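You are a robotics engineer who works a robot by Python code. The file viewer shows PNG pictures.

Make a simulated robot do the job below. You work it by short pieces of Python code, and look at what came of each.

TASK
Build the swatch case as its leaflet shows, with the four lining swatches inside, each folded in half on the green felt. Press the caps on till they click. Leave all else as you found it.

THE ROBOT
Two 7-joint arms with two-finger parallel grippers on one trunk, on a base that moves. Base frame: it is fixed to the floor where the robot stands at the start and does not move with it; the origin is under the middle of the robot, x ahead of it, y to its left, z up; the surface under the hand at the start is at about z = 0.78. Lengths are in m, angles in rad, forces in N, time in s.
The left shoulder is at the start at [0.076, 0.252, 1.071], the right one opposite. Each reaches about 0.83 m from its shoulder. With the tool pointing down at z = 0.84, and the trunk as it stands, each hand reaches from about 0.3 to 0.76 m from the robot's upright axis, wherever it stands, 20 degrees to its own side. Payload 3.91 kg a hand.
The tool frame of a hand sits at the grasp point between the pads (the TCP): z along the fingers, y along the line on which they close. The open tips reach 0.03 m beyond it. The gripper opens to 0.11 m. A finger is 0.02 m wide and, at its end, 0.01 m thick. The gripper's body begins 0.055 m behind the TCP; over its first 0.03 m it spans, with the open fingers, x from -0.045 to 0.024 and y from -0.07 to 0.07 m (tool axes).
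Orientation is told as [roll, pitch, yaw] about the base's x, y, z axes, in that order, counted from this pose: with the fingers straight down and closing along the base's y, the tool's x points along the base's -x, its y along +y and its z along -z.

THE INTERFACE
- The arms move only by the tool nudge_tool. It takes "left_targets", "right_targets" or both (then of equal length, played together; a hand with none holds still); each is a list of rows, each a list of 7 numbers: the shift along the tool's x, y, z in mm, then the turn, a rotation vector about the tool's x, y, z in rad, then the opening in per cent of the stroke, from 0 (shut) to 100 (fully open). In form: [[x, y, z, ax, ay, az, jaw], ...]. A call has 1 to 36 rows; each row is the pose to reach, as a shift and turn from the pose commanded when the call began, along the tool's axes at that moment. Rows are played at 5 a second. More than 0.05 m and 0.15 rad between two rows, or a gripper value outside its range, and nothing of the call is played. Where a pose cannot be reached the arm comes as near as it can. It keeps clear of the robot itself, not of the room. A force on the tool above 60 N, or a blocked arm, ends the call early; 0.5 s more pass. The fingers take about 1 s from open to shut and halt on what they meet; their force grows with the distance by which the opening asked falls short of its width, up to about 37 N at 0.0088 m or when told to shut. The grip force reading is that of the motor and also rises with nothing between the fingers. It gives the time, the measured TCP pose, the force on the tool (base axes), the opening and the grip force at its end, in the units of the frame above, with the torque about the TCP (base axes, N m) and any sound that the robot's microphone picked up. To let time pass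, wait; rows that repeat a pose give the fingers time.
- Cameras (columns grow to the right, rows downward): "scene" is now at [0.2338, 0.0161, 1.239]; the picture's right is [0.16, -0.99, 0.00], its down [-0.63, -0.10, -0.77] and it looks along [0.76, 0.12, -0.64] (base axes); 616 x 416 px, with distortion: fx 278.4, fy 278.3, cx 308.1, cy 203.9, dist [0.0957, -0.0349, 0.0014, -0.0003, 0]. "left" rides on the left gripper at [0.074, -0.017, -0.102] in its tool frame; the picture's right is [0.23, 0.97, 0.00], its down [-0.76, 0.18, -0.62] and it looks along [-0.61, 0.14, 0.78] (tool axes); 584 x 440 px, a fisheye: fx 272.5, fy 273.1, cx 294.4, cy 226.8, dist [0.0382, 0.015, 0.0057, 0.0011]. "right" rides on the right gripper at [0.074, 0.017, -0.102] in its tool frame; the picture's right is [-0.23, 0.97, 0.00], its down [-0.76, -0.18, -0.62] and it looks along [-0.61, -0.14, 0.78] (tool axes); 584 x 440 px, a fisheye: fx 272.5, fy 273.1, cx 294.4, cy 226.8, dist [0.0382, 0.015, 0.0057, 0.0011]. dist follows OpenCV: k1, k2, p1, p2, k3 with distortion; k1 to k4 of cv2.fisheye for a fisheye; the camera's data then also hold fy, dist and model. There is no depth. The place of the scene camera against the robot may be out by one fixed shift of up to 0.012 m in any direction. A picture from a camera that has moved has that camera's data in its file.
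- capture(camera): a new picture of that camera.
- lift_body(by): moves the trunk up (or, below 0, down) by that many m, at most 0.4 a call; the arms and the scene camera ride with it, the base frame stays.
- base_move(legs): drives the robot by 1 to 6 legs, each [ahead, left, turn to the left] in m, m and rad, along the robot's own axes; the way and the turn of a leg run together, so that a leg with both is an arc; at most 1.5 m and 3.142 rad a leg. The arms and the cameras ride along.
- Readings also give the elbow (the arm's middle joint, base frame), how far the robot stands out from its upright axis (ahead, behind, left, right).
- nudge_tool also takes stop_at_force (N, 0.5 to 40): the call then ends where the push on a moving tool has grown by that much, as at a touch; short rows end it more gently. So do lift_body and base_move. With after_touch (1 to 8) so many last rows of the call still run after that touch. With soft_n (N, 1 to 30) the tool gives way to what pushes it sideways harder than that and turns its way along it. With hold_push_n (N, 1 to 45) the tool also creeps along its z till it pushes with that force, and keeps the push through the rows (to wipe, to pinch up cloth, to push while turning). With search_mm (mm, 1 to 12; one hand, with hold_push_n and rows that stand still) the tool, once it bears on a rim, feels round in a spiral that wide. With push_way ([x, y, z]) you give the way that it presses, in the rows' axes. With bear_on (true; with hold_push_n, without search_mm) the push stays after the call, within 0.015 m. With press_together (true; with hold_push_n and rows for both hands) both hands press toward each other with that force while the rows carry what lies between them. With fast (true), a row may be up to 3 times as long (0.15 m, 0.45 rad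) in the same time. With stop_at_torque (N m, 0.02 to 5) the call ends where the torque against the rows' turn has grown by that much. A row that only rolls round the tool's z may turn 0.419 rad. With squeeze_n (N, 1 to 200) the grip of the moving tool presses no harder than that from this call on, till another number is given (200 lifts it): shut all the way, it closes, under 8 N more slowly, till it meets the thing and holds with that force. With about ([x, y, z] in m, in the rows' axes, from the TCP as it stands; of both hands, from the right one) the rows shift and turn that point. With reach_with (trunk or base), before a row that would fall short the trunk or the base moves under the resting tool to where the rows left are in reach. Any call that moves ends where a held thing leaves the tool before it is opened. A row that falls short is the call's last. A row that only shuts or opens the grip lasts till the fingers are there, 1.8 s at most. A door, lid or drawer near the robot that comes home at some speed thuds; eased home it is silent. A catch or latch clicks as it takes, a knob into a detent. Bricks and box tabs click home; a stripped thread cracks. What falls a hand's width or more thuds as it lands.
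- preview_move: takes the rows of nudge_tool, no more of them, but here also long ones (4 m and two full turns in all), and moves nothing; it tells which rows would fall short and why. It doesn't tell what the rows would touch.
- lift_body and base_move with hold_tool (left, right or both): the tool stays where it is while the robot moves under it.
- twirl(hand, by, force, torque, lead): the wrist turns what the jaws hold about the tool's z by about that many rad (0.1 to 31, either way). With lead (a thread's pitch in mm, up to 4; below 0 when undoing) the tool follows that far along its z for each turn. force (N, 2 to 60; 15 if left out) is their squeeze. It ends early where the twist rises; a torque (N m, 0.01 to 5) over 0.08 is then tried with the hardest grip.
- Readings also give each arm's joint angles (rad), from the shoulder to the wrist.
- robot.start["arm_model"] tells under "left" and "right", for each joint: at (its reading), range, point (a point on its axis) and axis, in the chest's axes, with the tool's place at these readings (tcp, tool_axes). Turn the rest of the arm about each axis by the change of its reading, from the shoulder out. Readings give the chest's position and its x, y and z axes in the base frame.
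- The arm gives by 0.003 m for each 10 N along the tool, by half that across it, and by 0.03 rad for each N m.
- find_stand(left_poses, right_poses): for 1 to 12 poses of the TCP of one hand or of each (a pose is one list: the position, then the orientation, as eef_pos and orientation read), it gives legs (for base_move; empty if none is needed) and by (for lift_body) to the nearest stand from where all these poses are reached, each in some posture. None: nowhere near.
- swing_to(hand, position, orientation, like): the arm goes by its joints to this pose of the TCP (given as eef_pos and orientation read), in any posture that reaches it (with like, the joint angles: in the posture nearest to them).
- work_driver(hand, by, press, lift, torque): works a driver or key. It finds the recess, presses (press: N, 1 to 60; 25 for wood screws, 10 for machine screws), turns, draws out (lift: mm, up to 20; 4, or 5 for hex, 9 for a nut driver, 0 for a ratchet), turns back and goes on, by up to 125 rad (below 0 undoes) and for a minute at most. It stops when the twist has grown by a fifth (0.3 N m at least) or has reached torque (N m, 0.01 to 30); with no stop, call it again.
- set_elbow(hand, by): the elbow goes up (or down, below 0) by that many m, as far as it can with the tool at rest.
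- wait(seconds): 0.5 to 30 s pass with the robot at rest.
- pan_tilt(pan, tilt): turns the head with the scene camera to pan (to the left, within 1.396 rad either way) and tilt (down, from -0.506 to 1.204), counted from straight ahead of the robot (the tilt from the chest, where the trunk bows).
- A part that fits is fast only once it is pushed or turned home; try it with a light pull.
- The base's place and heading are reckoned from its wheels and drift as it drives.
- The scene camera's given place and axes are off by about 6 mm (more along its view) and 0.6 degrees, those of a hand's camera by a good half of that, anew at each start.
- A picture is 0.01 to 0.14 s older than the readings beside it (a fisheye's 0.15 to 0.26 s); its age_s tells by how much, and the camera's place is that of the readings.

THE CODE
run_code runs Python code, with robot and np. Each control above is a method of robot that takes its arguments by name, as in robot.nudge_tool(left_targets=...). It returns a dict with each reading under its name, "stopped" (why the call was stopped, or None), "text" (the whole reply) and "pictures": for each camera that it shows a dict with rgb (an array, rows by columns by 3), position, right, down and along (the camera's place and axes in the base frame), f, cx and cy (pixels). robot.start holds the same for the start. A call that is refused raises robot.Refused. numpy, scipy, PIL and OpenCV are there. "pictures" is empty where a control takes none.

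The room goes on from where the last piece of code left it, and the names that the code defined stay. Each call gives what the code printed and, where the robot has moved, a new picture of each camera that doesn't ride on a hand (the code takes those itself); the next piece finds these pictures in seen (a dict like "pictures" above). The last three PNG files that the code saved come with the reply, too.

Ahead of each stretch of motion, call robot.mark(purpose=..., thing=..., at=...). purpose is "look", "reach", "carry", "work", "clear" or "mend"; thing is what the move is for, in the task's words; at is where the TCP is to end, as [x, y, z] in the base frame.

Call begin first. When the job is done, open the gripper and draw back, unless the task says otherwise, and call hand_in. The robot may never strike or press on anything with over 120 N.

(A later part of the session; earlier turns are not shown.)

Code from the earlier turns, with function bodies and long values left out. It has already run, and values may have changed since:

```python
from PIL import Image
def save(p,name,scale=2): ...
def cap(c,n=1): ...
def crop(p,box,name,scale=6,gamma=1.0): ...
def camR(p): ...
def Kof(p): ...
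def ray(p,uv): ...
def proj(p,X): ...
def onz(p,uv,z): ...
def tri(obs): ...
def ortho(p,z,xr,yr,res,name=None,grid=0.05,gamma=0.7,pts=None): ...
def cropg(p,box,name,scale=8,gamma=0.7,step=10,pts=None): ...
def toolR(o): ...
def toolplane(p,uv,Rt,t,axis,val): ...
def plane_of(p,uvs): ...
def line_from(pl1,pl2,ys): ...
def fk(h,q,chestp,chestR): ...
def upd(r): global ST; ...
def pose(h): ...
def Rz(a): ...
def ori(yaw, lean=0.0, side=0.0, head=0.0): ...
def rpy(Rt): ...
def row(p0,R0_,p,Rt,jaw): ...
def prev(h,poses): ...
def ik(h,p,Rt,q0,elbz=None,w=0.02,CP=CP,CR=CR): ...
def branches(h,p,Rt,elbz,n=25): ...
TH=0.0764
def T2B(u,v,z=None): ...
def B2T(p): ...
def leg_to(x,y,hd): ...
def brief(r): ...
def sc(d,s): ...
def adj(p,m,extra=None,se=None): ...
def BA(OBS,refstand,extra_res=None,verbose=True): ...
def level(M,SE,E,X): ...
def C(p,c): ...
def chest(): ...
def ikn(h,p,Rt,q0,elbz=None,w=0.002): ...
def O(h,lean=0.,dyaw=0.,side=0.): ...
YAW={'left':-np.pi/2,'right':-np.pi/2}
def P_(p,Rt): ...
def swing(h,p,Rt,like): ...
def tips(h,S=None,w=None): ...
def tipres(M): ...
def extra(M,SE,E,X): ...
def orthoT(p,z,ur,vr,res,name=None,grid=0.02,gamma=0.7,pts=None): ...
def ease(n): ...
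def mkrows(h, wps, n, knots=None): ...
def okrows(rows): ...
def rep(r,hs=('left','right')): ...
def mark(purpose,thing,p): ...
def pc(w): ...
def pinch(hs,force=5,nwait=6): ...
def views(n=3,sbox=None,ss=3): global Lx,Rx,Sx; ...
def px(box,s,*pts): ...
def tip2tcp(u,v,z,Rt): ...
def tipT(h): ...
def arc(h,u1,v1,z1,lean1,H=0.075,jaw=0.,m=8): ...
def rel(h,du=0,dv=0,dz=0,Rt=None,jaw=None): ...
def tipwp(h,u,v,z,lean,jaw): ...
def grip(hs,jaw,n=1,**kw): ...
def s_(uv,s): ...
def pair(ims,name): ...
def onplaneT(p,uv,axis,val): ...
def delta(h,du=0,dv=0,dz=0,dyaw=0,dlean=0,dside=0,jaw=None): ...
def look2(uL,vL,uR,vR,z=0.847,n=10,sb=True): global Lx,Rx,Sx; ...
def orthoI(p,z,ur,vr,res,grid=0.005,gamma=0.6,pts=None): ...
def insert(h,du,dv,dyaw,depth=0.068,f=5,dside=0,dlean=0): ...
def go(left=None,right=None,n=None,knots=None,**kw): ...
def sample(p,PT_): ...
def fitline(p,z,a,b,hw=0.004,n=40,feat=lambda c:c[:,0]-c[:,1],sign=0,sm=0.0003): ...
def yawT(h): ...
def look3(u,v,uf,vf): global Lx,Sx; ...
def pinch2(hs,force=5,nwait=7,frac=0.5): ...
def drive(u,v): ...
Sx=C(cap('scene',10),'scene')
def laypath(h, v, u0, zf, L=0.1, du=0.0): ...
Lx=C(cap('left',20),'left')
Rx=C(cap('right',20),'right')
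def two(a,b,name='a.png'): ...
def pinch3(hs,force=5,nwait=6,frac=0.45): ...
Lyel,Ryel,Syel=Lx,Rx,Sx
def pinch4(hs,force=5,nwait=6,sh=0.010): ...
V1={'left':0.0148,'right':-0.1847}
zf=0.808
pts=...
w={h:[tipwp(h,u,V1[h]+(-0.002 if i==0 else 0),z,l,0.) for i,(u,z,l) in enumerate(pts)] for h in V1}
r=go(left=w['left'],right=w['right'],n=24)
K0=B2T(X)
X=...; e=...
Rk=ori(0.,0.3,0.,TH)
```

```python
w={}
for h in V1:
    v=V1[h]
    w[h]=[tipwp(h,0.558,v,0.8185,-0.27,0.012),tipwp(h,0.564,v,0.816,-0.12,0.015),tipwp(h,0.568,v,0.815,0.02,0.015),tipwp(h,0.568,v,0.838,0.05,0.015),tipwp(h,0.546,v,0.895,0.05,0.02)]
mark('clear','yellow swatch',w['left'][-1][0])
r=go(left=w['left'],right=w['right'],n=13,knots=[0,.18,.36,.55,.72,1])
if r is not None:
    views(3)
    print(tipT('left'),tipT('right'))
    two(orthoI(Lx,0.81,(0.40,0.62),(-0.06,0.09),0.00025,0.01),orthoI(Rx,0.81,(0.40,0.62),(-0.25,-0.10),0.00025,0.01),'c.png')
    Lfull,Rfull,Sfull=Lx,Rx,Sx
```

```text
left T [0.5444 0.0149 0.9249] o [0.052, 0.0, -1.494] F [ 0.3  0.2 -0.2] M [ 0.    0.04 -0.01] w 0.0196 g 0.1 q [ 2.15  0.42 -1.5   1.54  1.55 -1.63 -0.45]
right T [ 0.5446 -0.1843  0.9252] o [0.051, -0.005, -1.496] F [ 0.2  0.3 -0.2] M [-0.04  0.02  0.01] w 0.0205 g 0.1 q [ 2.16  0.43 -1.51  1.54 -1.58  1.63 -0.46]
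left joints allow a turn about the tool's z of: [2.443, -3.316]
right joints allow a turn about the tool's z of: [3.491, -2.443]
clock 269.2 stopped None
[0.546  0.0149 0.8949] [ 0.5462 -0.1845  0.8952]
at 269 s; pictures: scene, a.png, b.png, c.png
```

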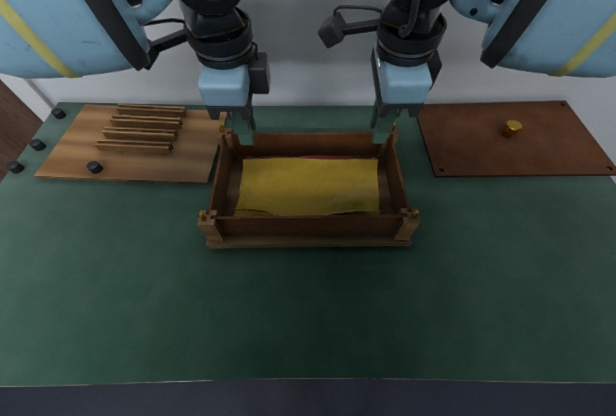

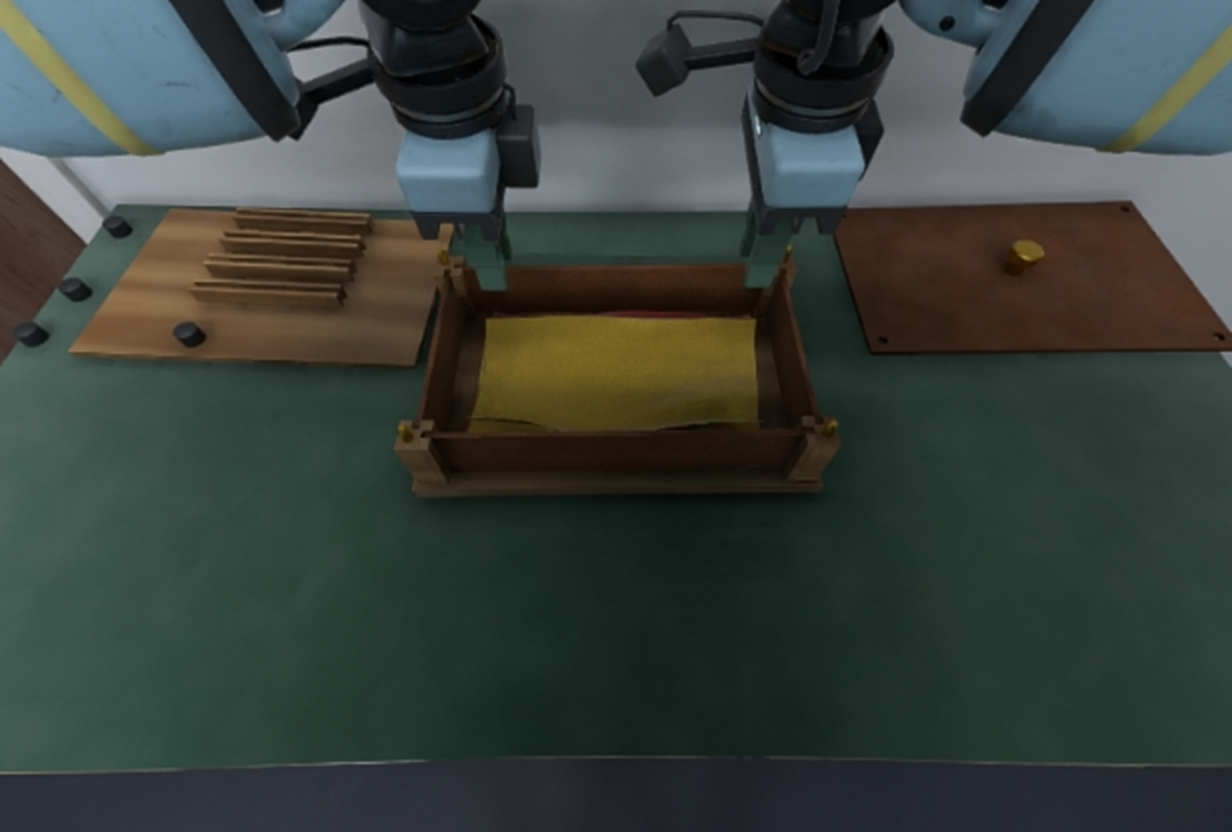

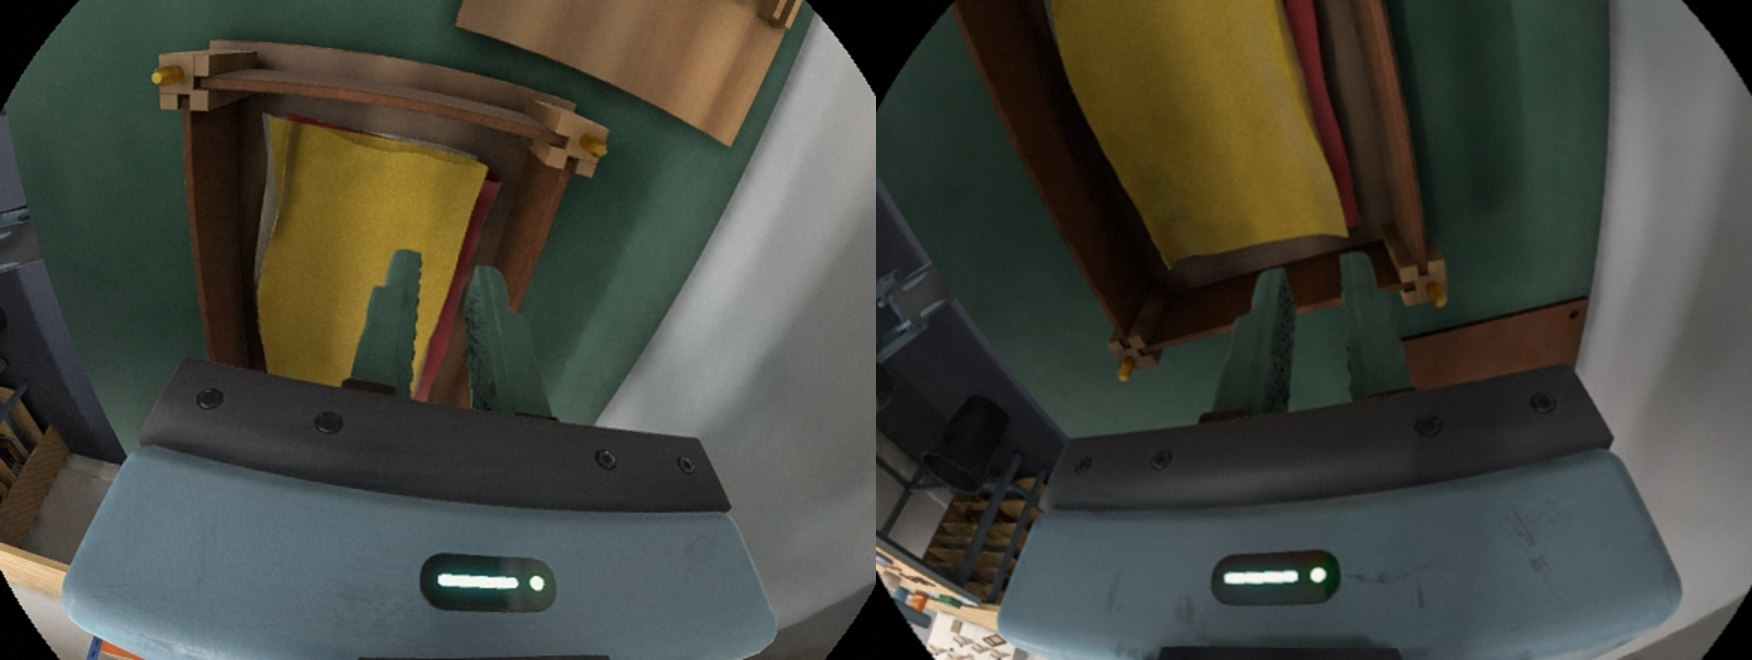

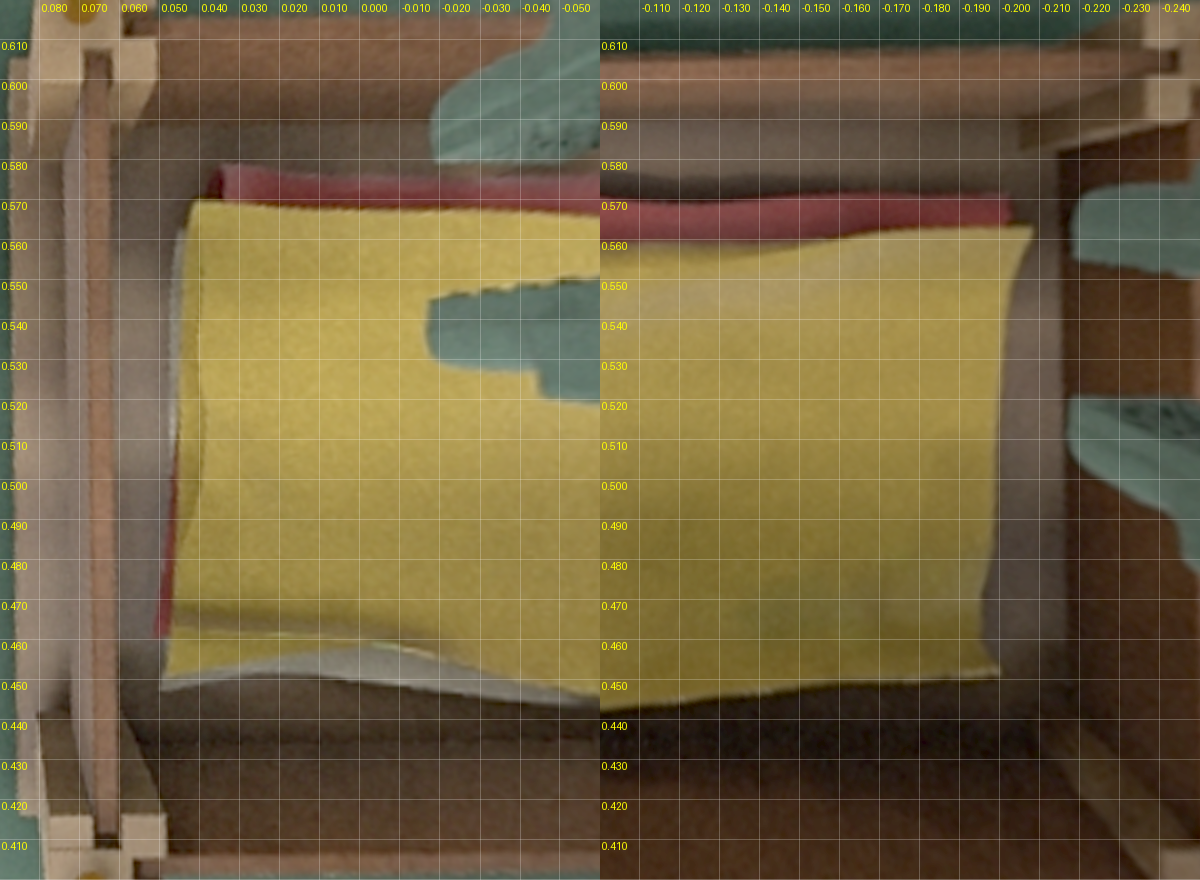

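View /workdir/runs/start0/leafz.png

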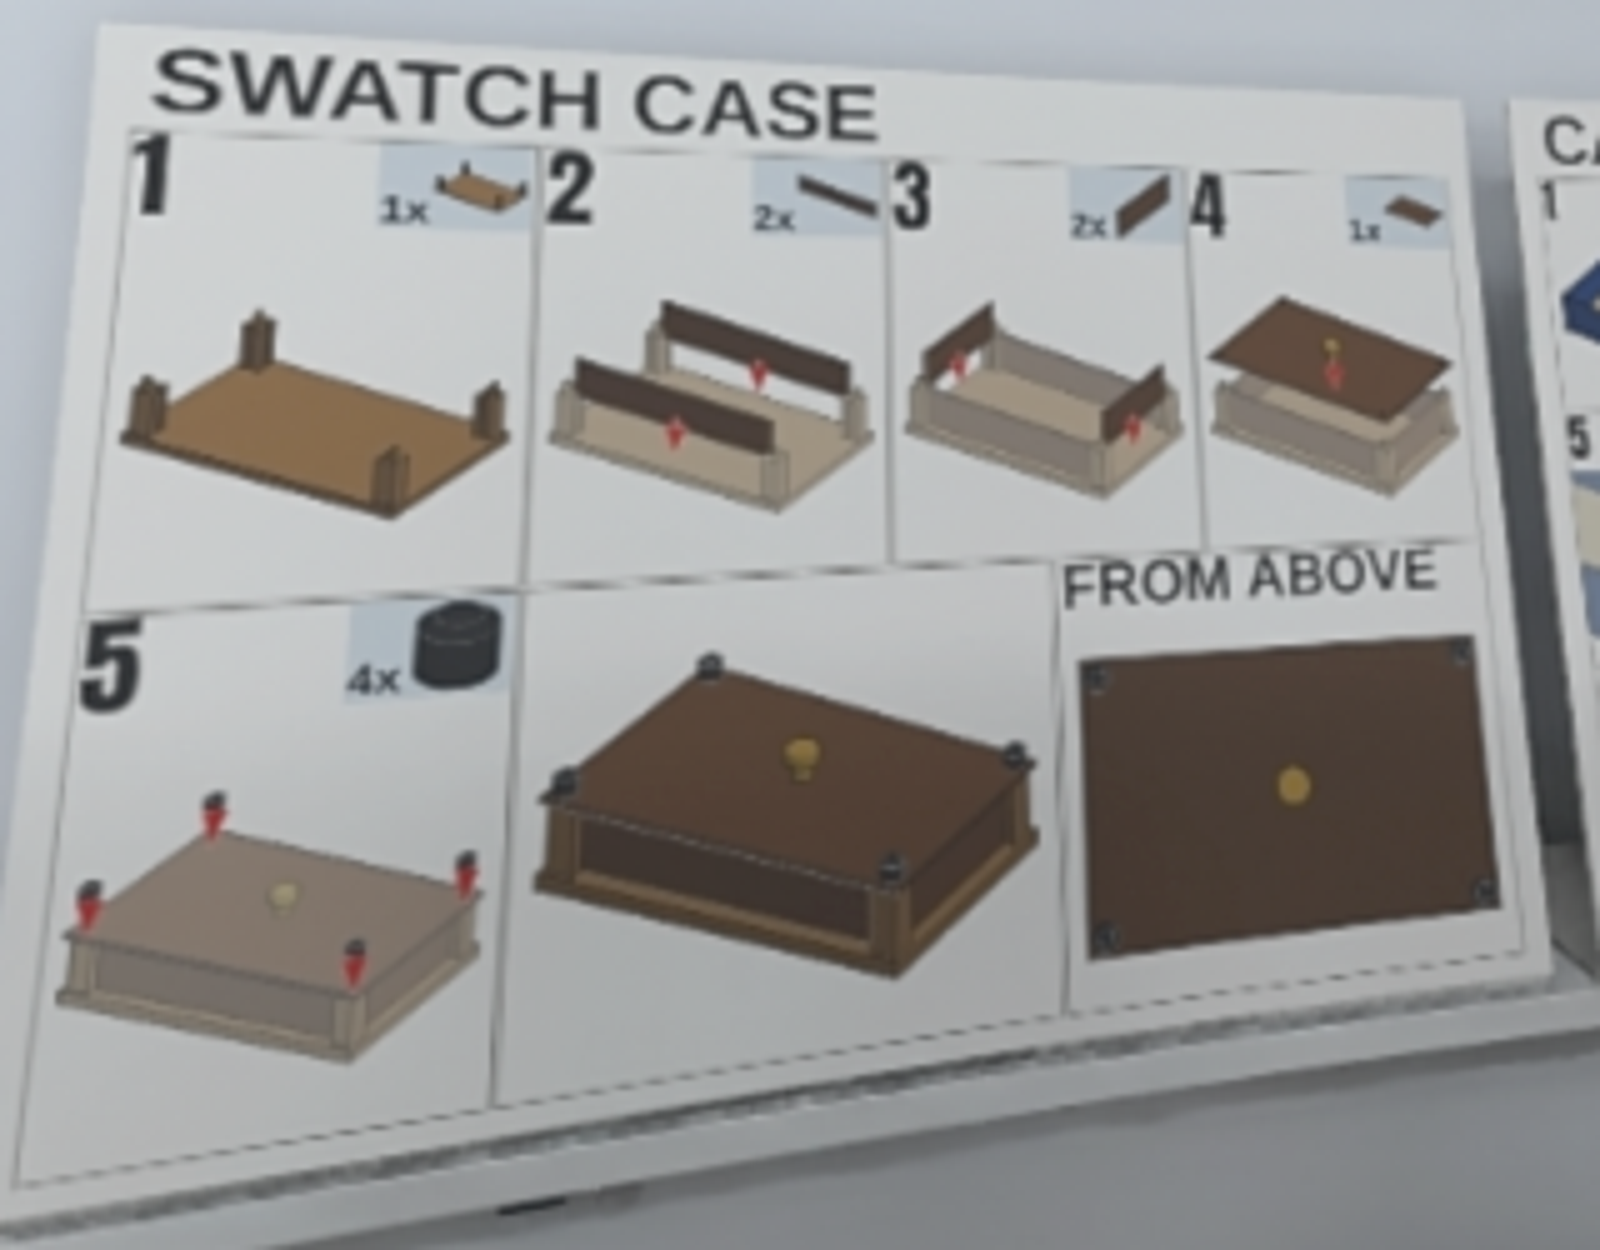

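View /workdir/runs/start0/leaf.png

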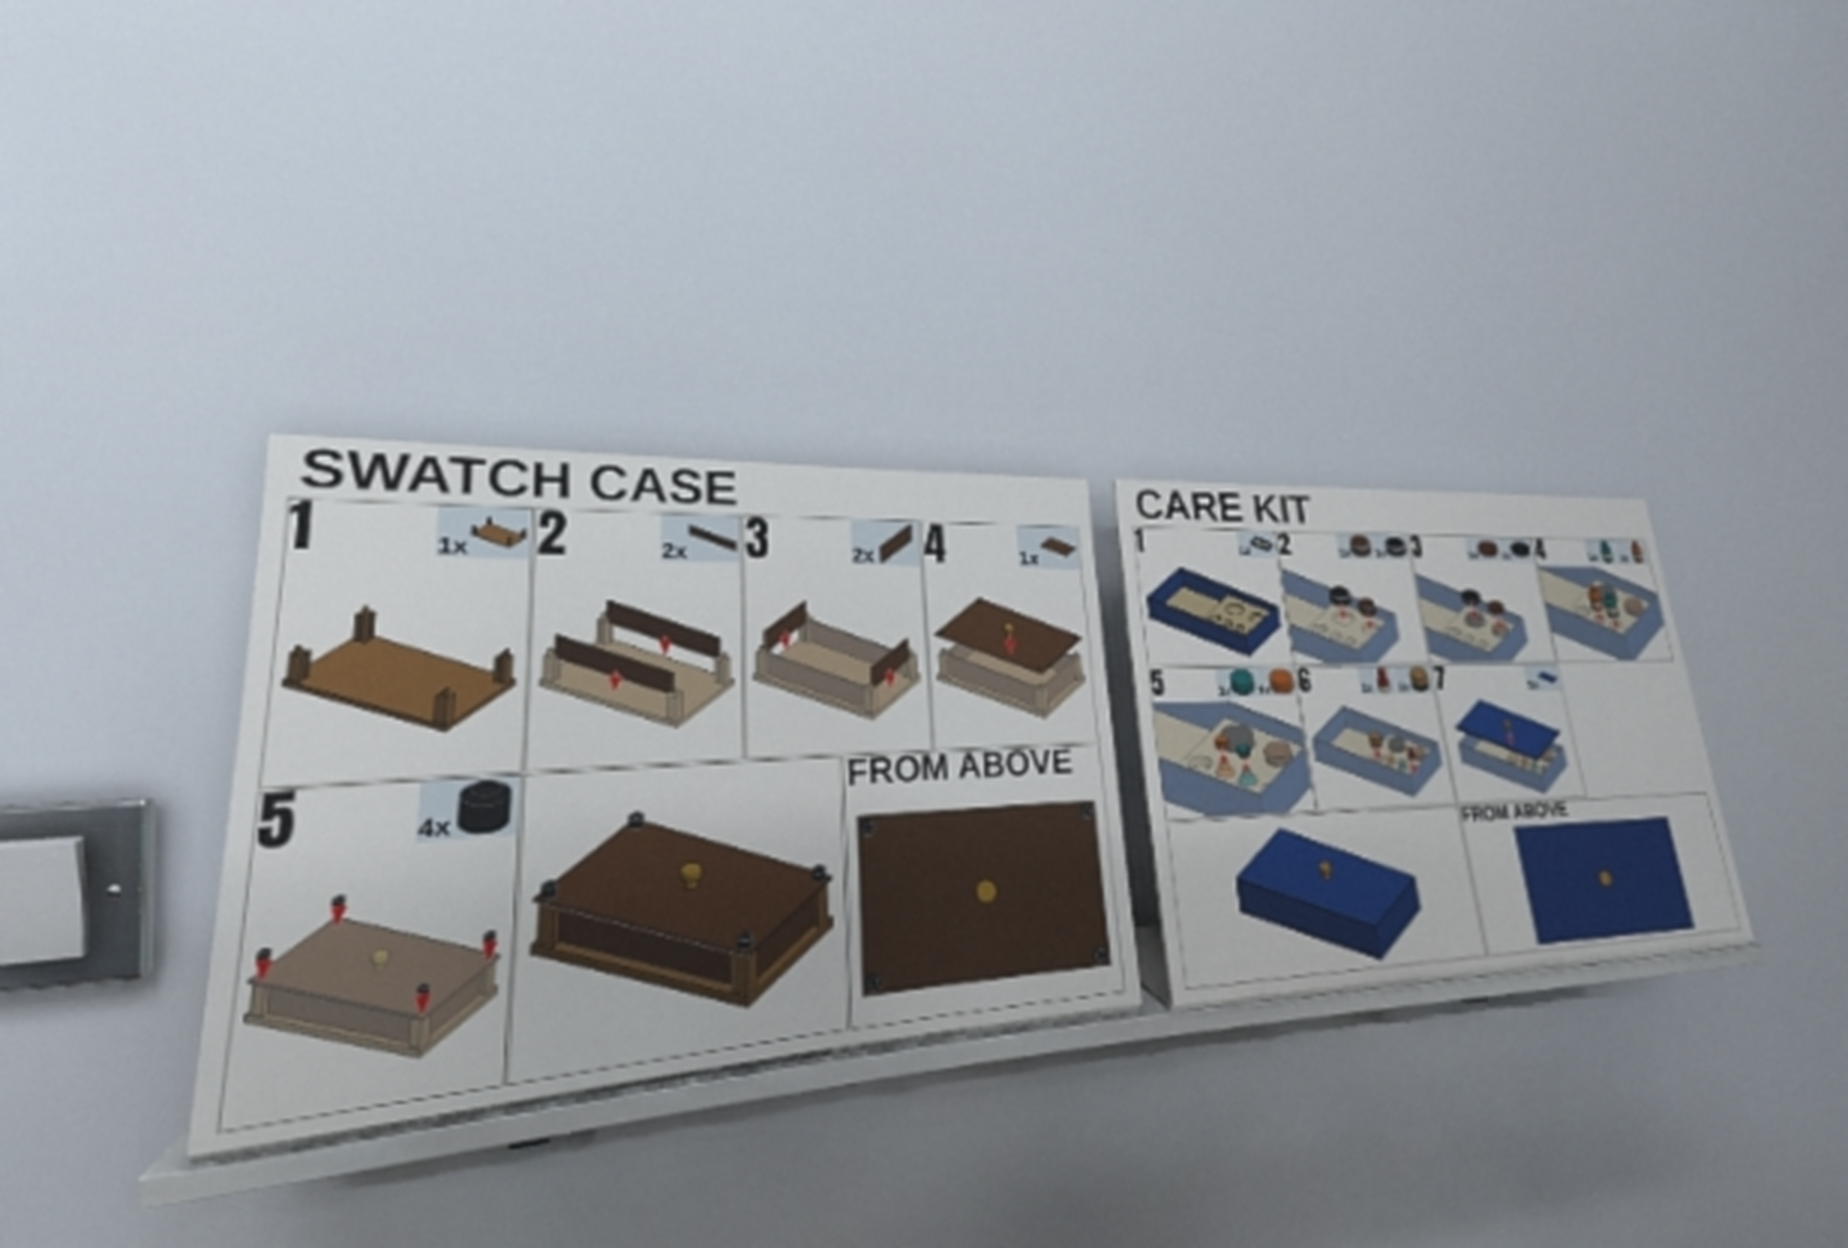

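```python
Rk=ori(0.,0.3,0.,TH)
wr=[(T2B(0.548,-0.27,0.93),ori(-1.15,0.12,0,TH),0.028),(T2B(0.58,-0.41,0.91),ori(-0.4,0.25,0,TH),0.045),(T2B(0.634,-0.4866,0.868),Rk,0.05)]
wl=[(T2B(0.525,0.04,0.937),ori(-1.1,0.10,0,TH),0.028),(T2B(0.495,0.075,0.945),ori(-0.4,0.18,0,TH),0.042),(T2B(0.4825,0.089,0.947),ori(0,0.22,0,TH),0.048)]
mark('reach','lid',wr[-1][0])
r=go(left=wl,right=wr,n=15,knots=[0,0.3,0.72,1])
if r is not None:
    YAW['left']=0.; YAW['right']=0.
    views(5)
```

```text
left T [0.4831 0.0884 0.9474] o [0.004, -0.213, 0.078] F [ 0.2 -0.   0.1] M [ 0.01  0.04 -0.01] w 0.0473 g 0.0 q [ 2.18  0.73 -1.47  2.    1.47 -1.62  1.26]
right T [ 0.6353 -0.4867  0.8671] o [0.002, -0.295, 0.079] F [0.8 0.1 0.6] M [-0.02  0.12  0.  ] w 0.0502 g 0.0 q [ 2.04  0.91 -1.53  1.31 -1.72  1.26 -2.73]
left joints allow a turn about the tool's z of: [4.189, -1.745]
right joints allow a turn about the tool's z of: [5.76, -0.175]
clock 273.4 stopped None
at 273 s; pictures: scene, a.png, b.png
```

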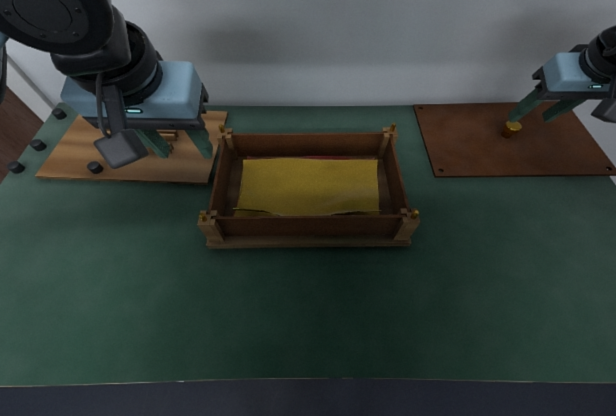

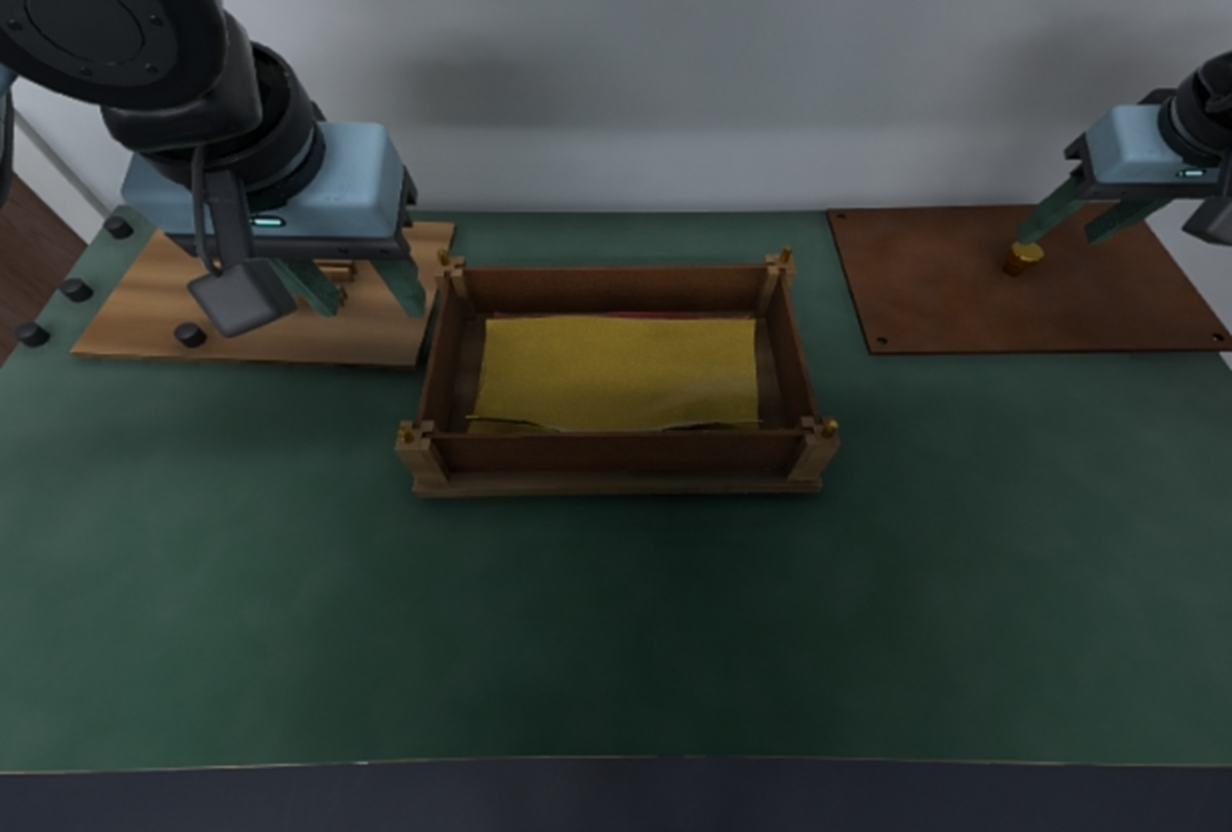

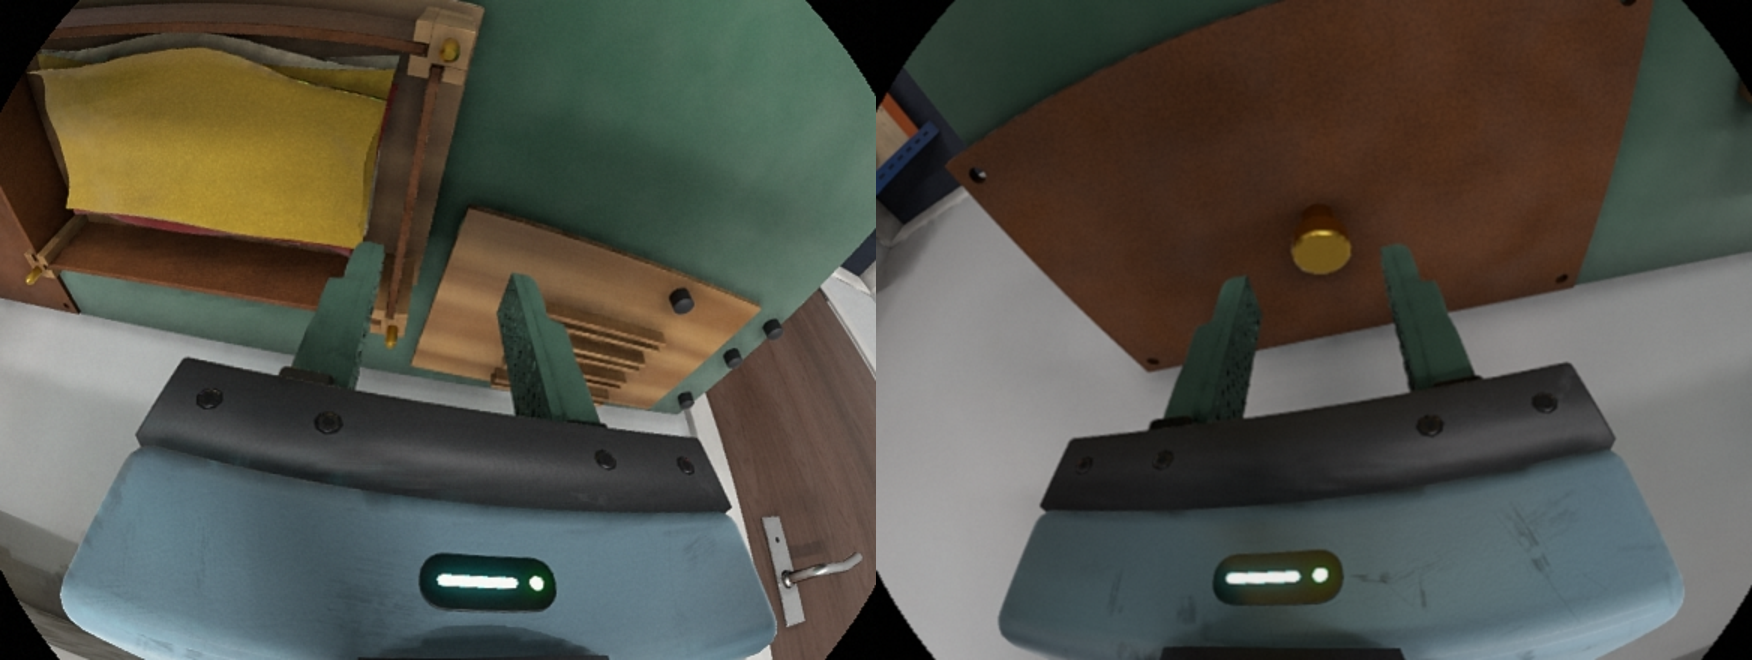

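```python
Rk0,Lp0,Sp0=Rx,Lx,Sx
def many(ims,name='a.png',cols=4):
    W=max(i.width for i in ims); H=max(i.height for i in ims); n=len(ims); rows=(n+cols-1)//cols
    im=Image.new('RGB',(W*min(n,cols),H*rows))
    for k,i in enumerate(ims): im.paste(i,(W*(k%cols),H*(k//cols)))
    im.save(name)
def oI(p,z,u,v,hw=0.015,res=0.000075,**k): return orthoI(p,z,(u-hw,u+hw),(v-hw,v+hw),res,0.005,**k)
many([oI(Rx,0.805,0.658,-0.487,0.02,0.0001)]+[oI(Rx,0.779,u,v,0.02,0.0001) for u,v in ((0.567,-0.335),(0.748,-0.335),(0.748,-0.638),(0.567,-0.638))],'a.png',3)
many([oI(Lx,0.864,u,v,0.02,0.0001) for u,v in ((0.42,0.071),(0.601,0.072),(0.601,-0.23))]+[oI(Sx,0.864,u,v,0.02,0.0001) for u,v in ((0.42,0.071),(0.601,0.072),(0.601,-0.23),(0.42,-0.23))],'b.png',4)
```

```text
at 273 s; pictures: a.png, b.png
```

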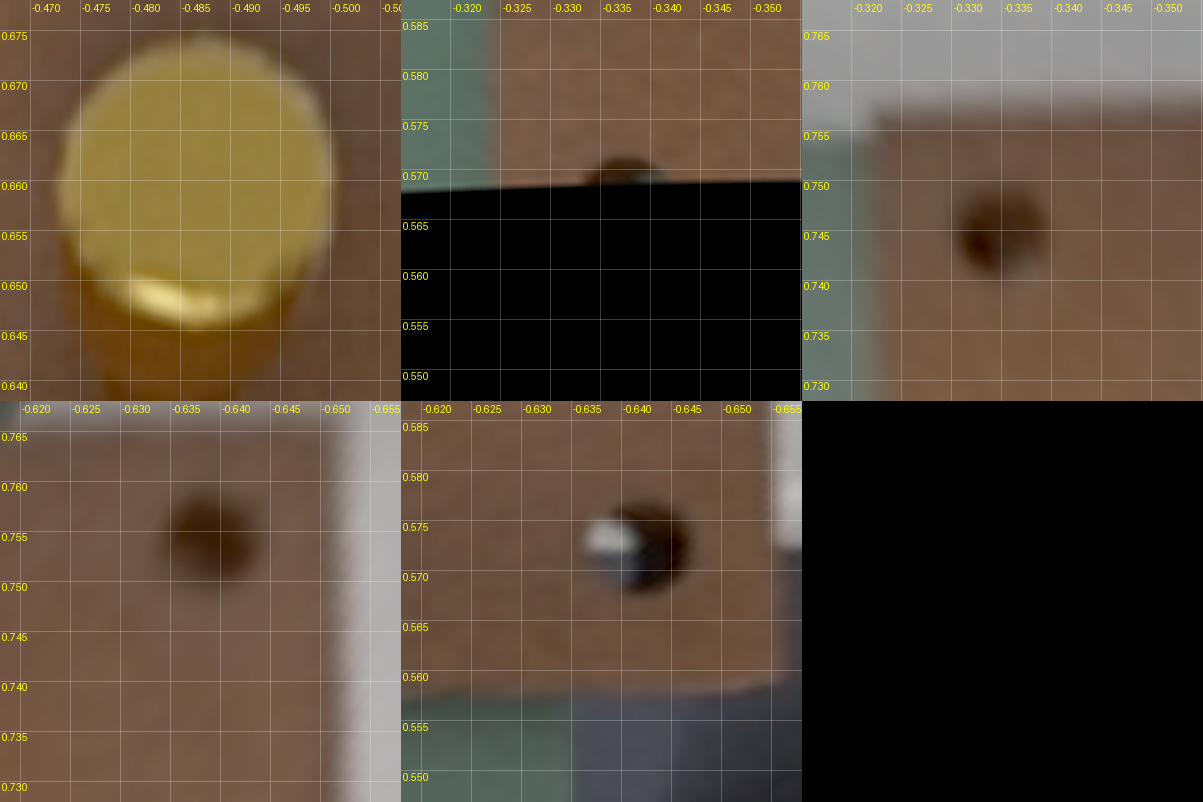

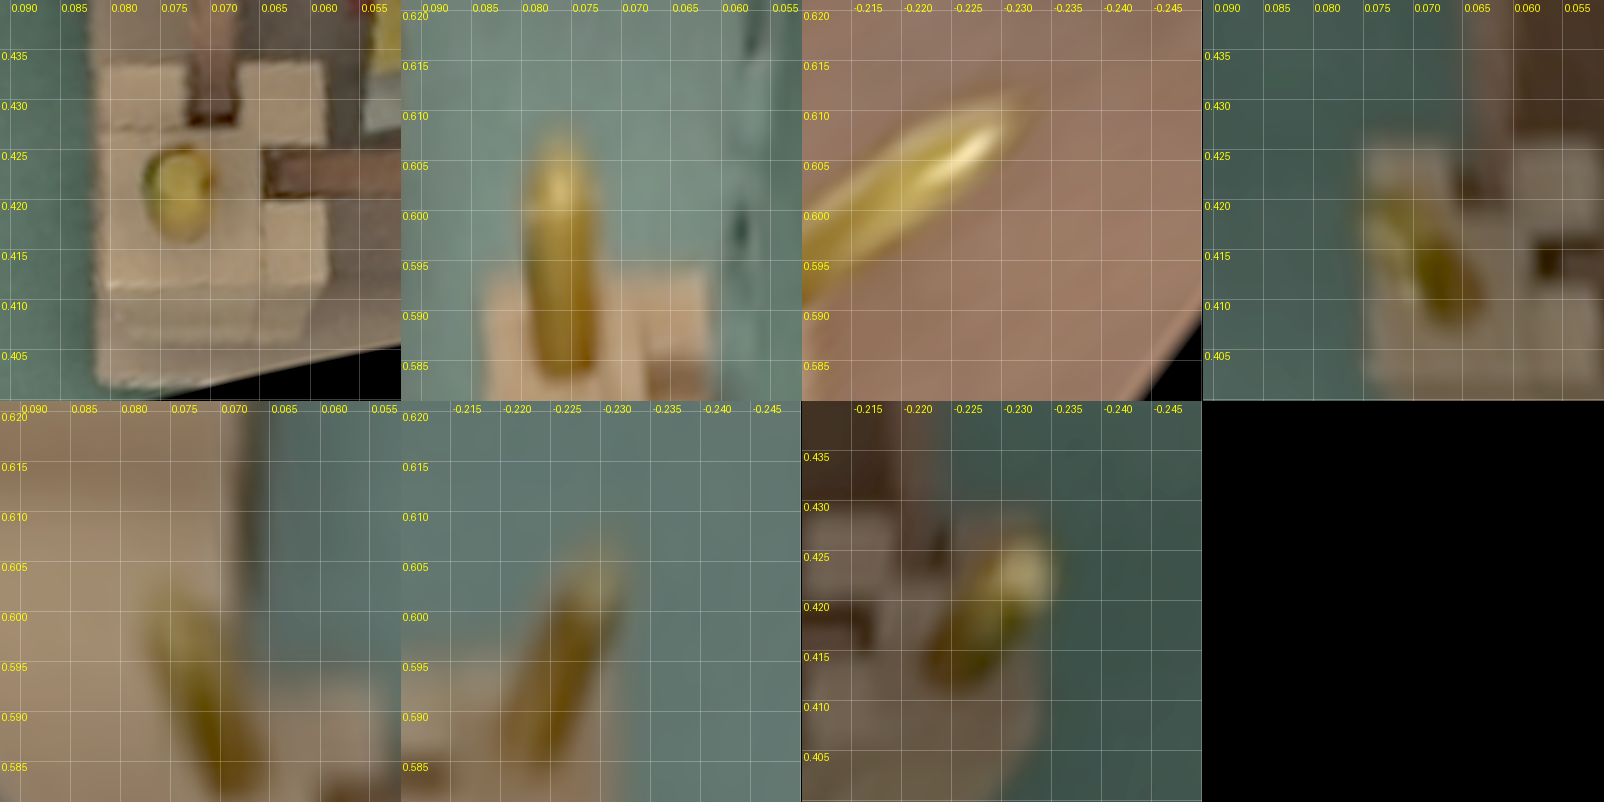

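```python
wr=[(T2B(0.6535,-0.4866,0.8175),Rk,0.045)]
mark('reach','lid',wr[-1][0])
r=go(right=wr,n=5)
if r is not None:
    r=grip(['right'],0.0,n=2)
    views(3)
```

```text
right T [ 0.6534 -0.4859  0.8174] o [0.003, -0.304, 0.077] F [0.5 0.2 0.5] M [-0.01  0.09  0.01] w 0.0443 g 0.1 q [ 1.96  0.84 -1.54  1.18 -1.74  1.16 -2.78]
right joints allow a turn about the tool's z of: [5.76, -0.175]
clock 275.0 stopped None
right T [ 0.6534 -0.4862  0.8174] o [0.003, -0.302, 0.077] F [0.8 1.4 0.9] M [0.04 0.15 0.03] w 0.0268 g 37.2 q [ 1.96  0.84 -1.54  1.18 -1.74  1.16 -2.78]
left_mean force: [0.29, 0.01, 0.01]
right_mean force: [0.8, 0.9, 0.69]
right joints allow a turn about the tool's z of: [5.76, -0.175]
clock 276.5 stopped None
at 277 s; pictures: scene, a.png, b.png
```

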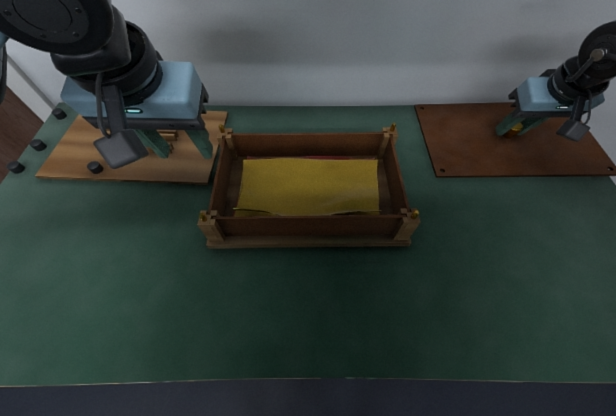

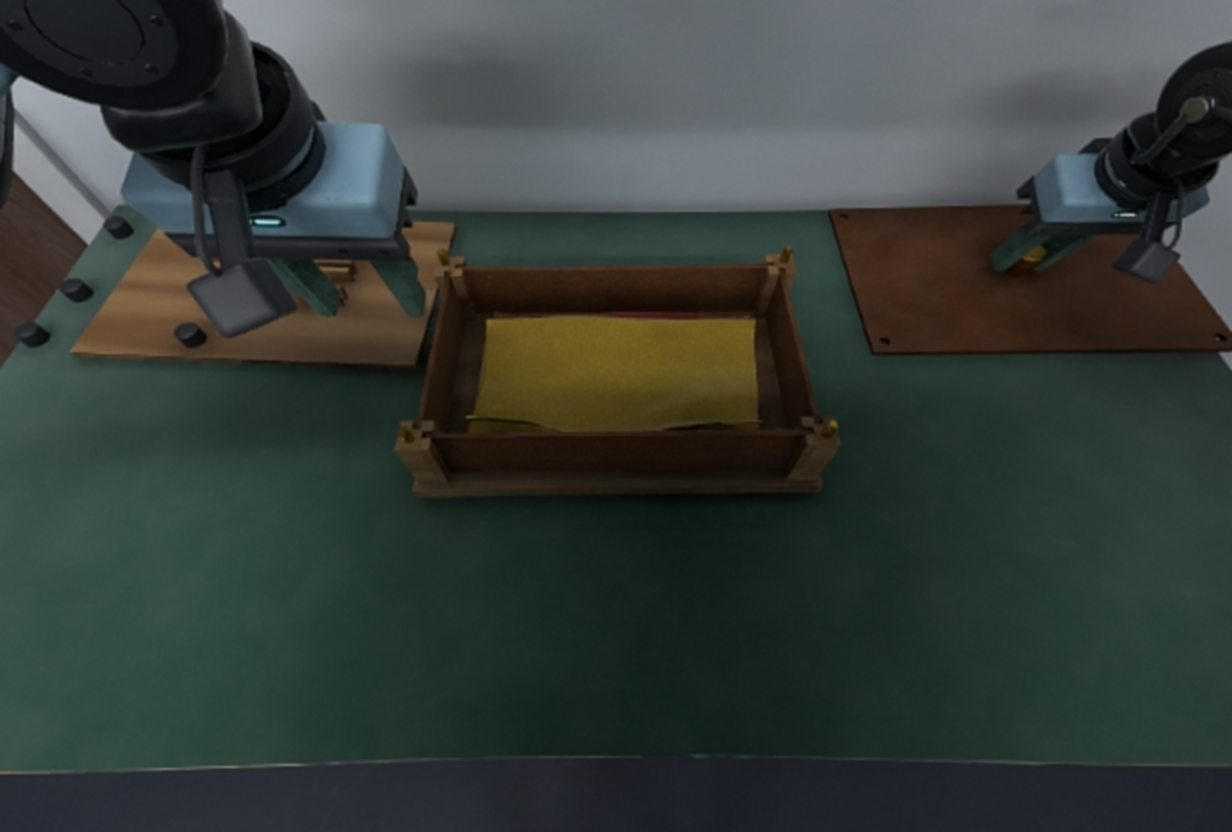

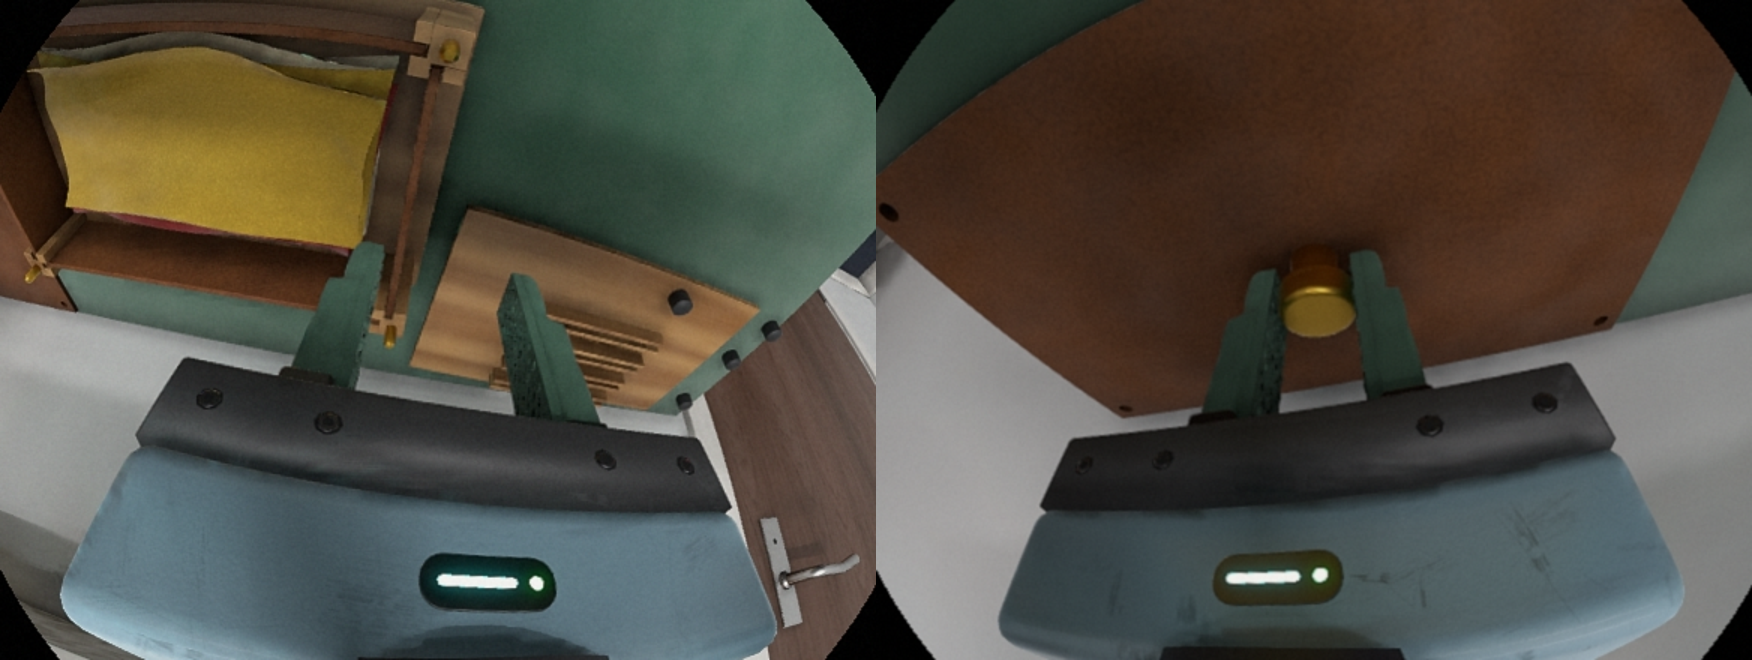

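```python
Rk1=Rx
Rk2=Rz(0.004)@pose('right')[1]
wr=[(T2B(0.640,-0.486,0.848),Rk2,0.),(T2B(0.585,-0.46,0.925),Rk2,0.),(T2B(0.525,-0.29,0.935),Rk2,0.),(T2B(0.507,-0.078,0.919),Rk2,0.)]
mark('carry','lid',wr[-1][0])
r=go(right=wr,n=20)
if r is not None:
    upd(robot.wait(seconds=0.5))
    views(5)
```

```text
right T [ 0.5077 -0.0779  0.9178] o [0.002, -0.3, 0.082] F [ 0.7  0.4 -2.6] M [-0.04  0.12  0.  ] w 0.0268 g 37.4 q [ 2.18  0.23 -1.57  1.7  -1.81  1.54 -1.68]
right joints allow a turn about the tool's z of: [4.887, -1.222]
clock 280.9 stopped None
at 281 s; pictures: scene, a.png, b.png
```

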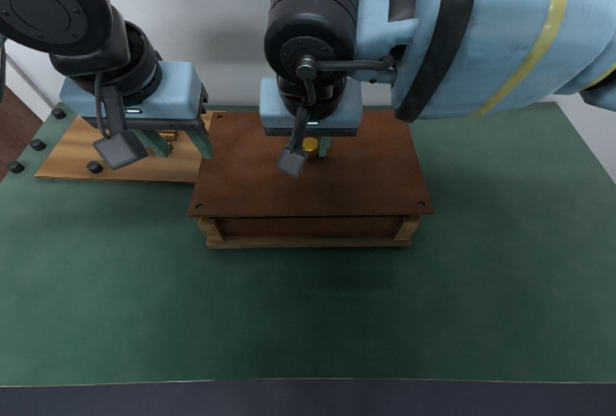

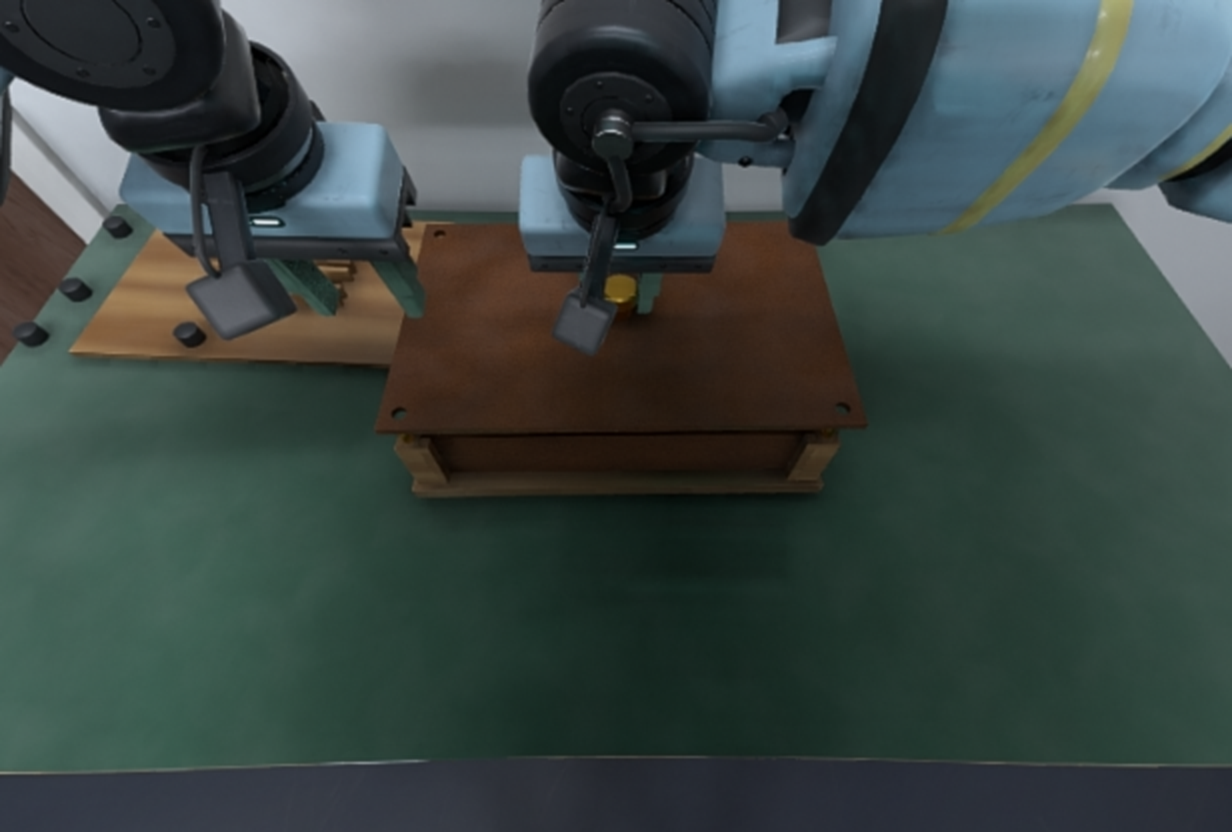

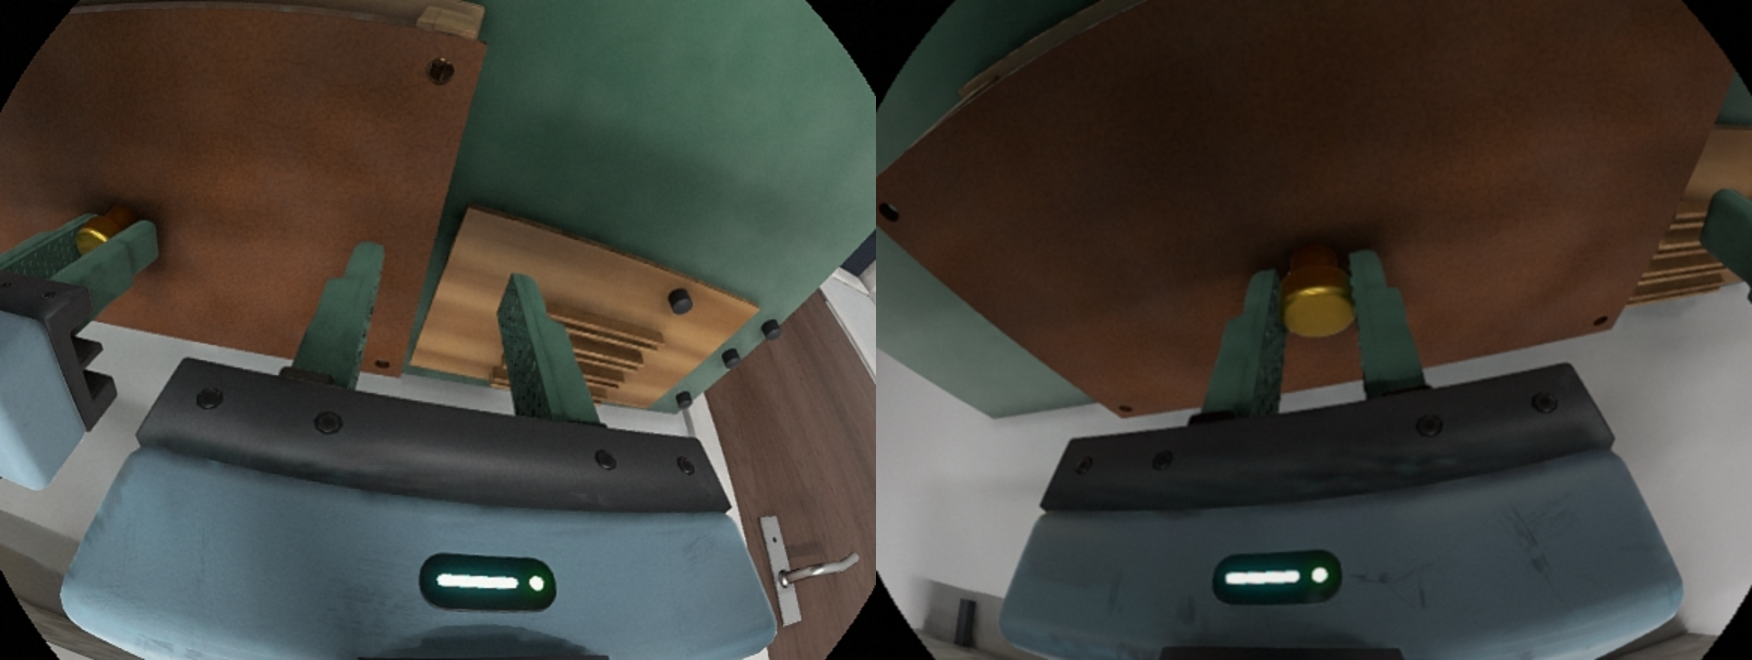

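```python
zl=0.880
many([oI(Lx,zl,u,v,0.02,0.0001) for u,v in ((0.42,0.071),(0.601,0.072))]+[oI(Sx,zl,u,v,0.02,0.0001) for u,v in ((0.42,0.071),(0.601,0.072),(0.42,-0.23))]+[oI(Rx,zl,u,v,0.02,0.0001) for u,v in ((0.601,0.072),(0.601,-0.23),(0.42,-0.23))],'a.png',4)
print(B2T(Lx['position']),B2T(Lp0['position']),B2T(Sx['position']),B2T(Sp0['position']),B2T(Rx['position']))
```

```text
[0.3877 0.0697 1.0316] [0.3884 0.0695 1.0323] [ 0.2183 -0.0776  1.2063] [ 0.2178 -0.0777  1.2071] [ 0.4023 -0.06    0.9946]
at 281 s; pictures: a.png
```

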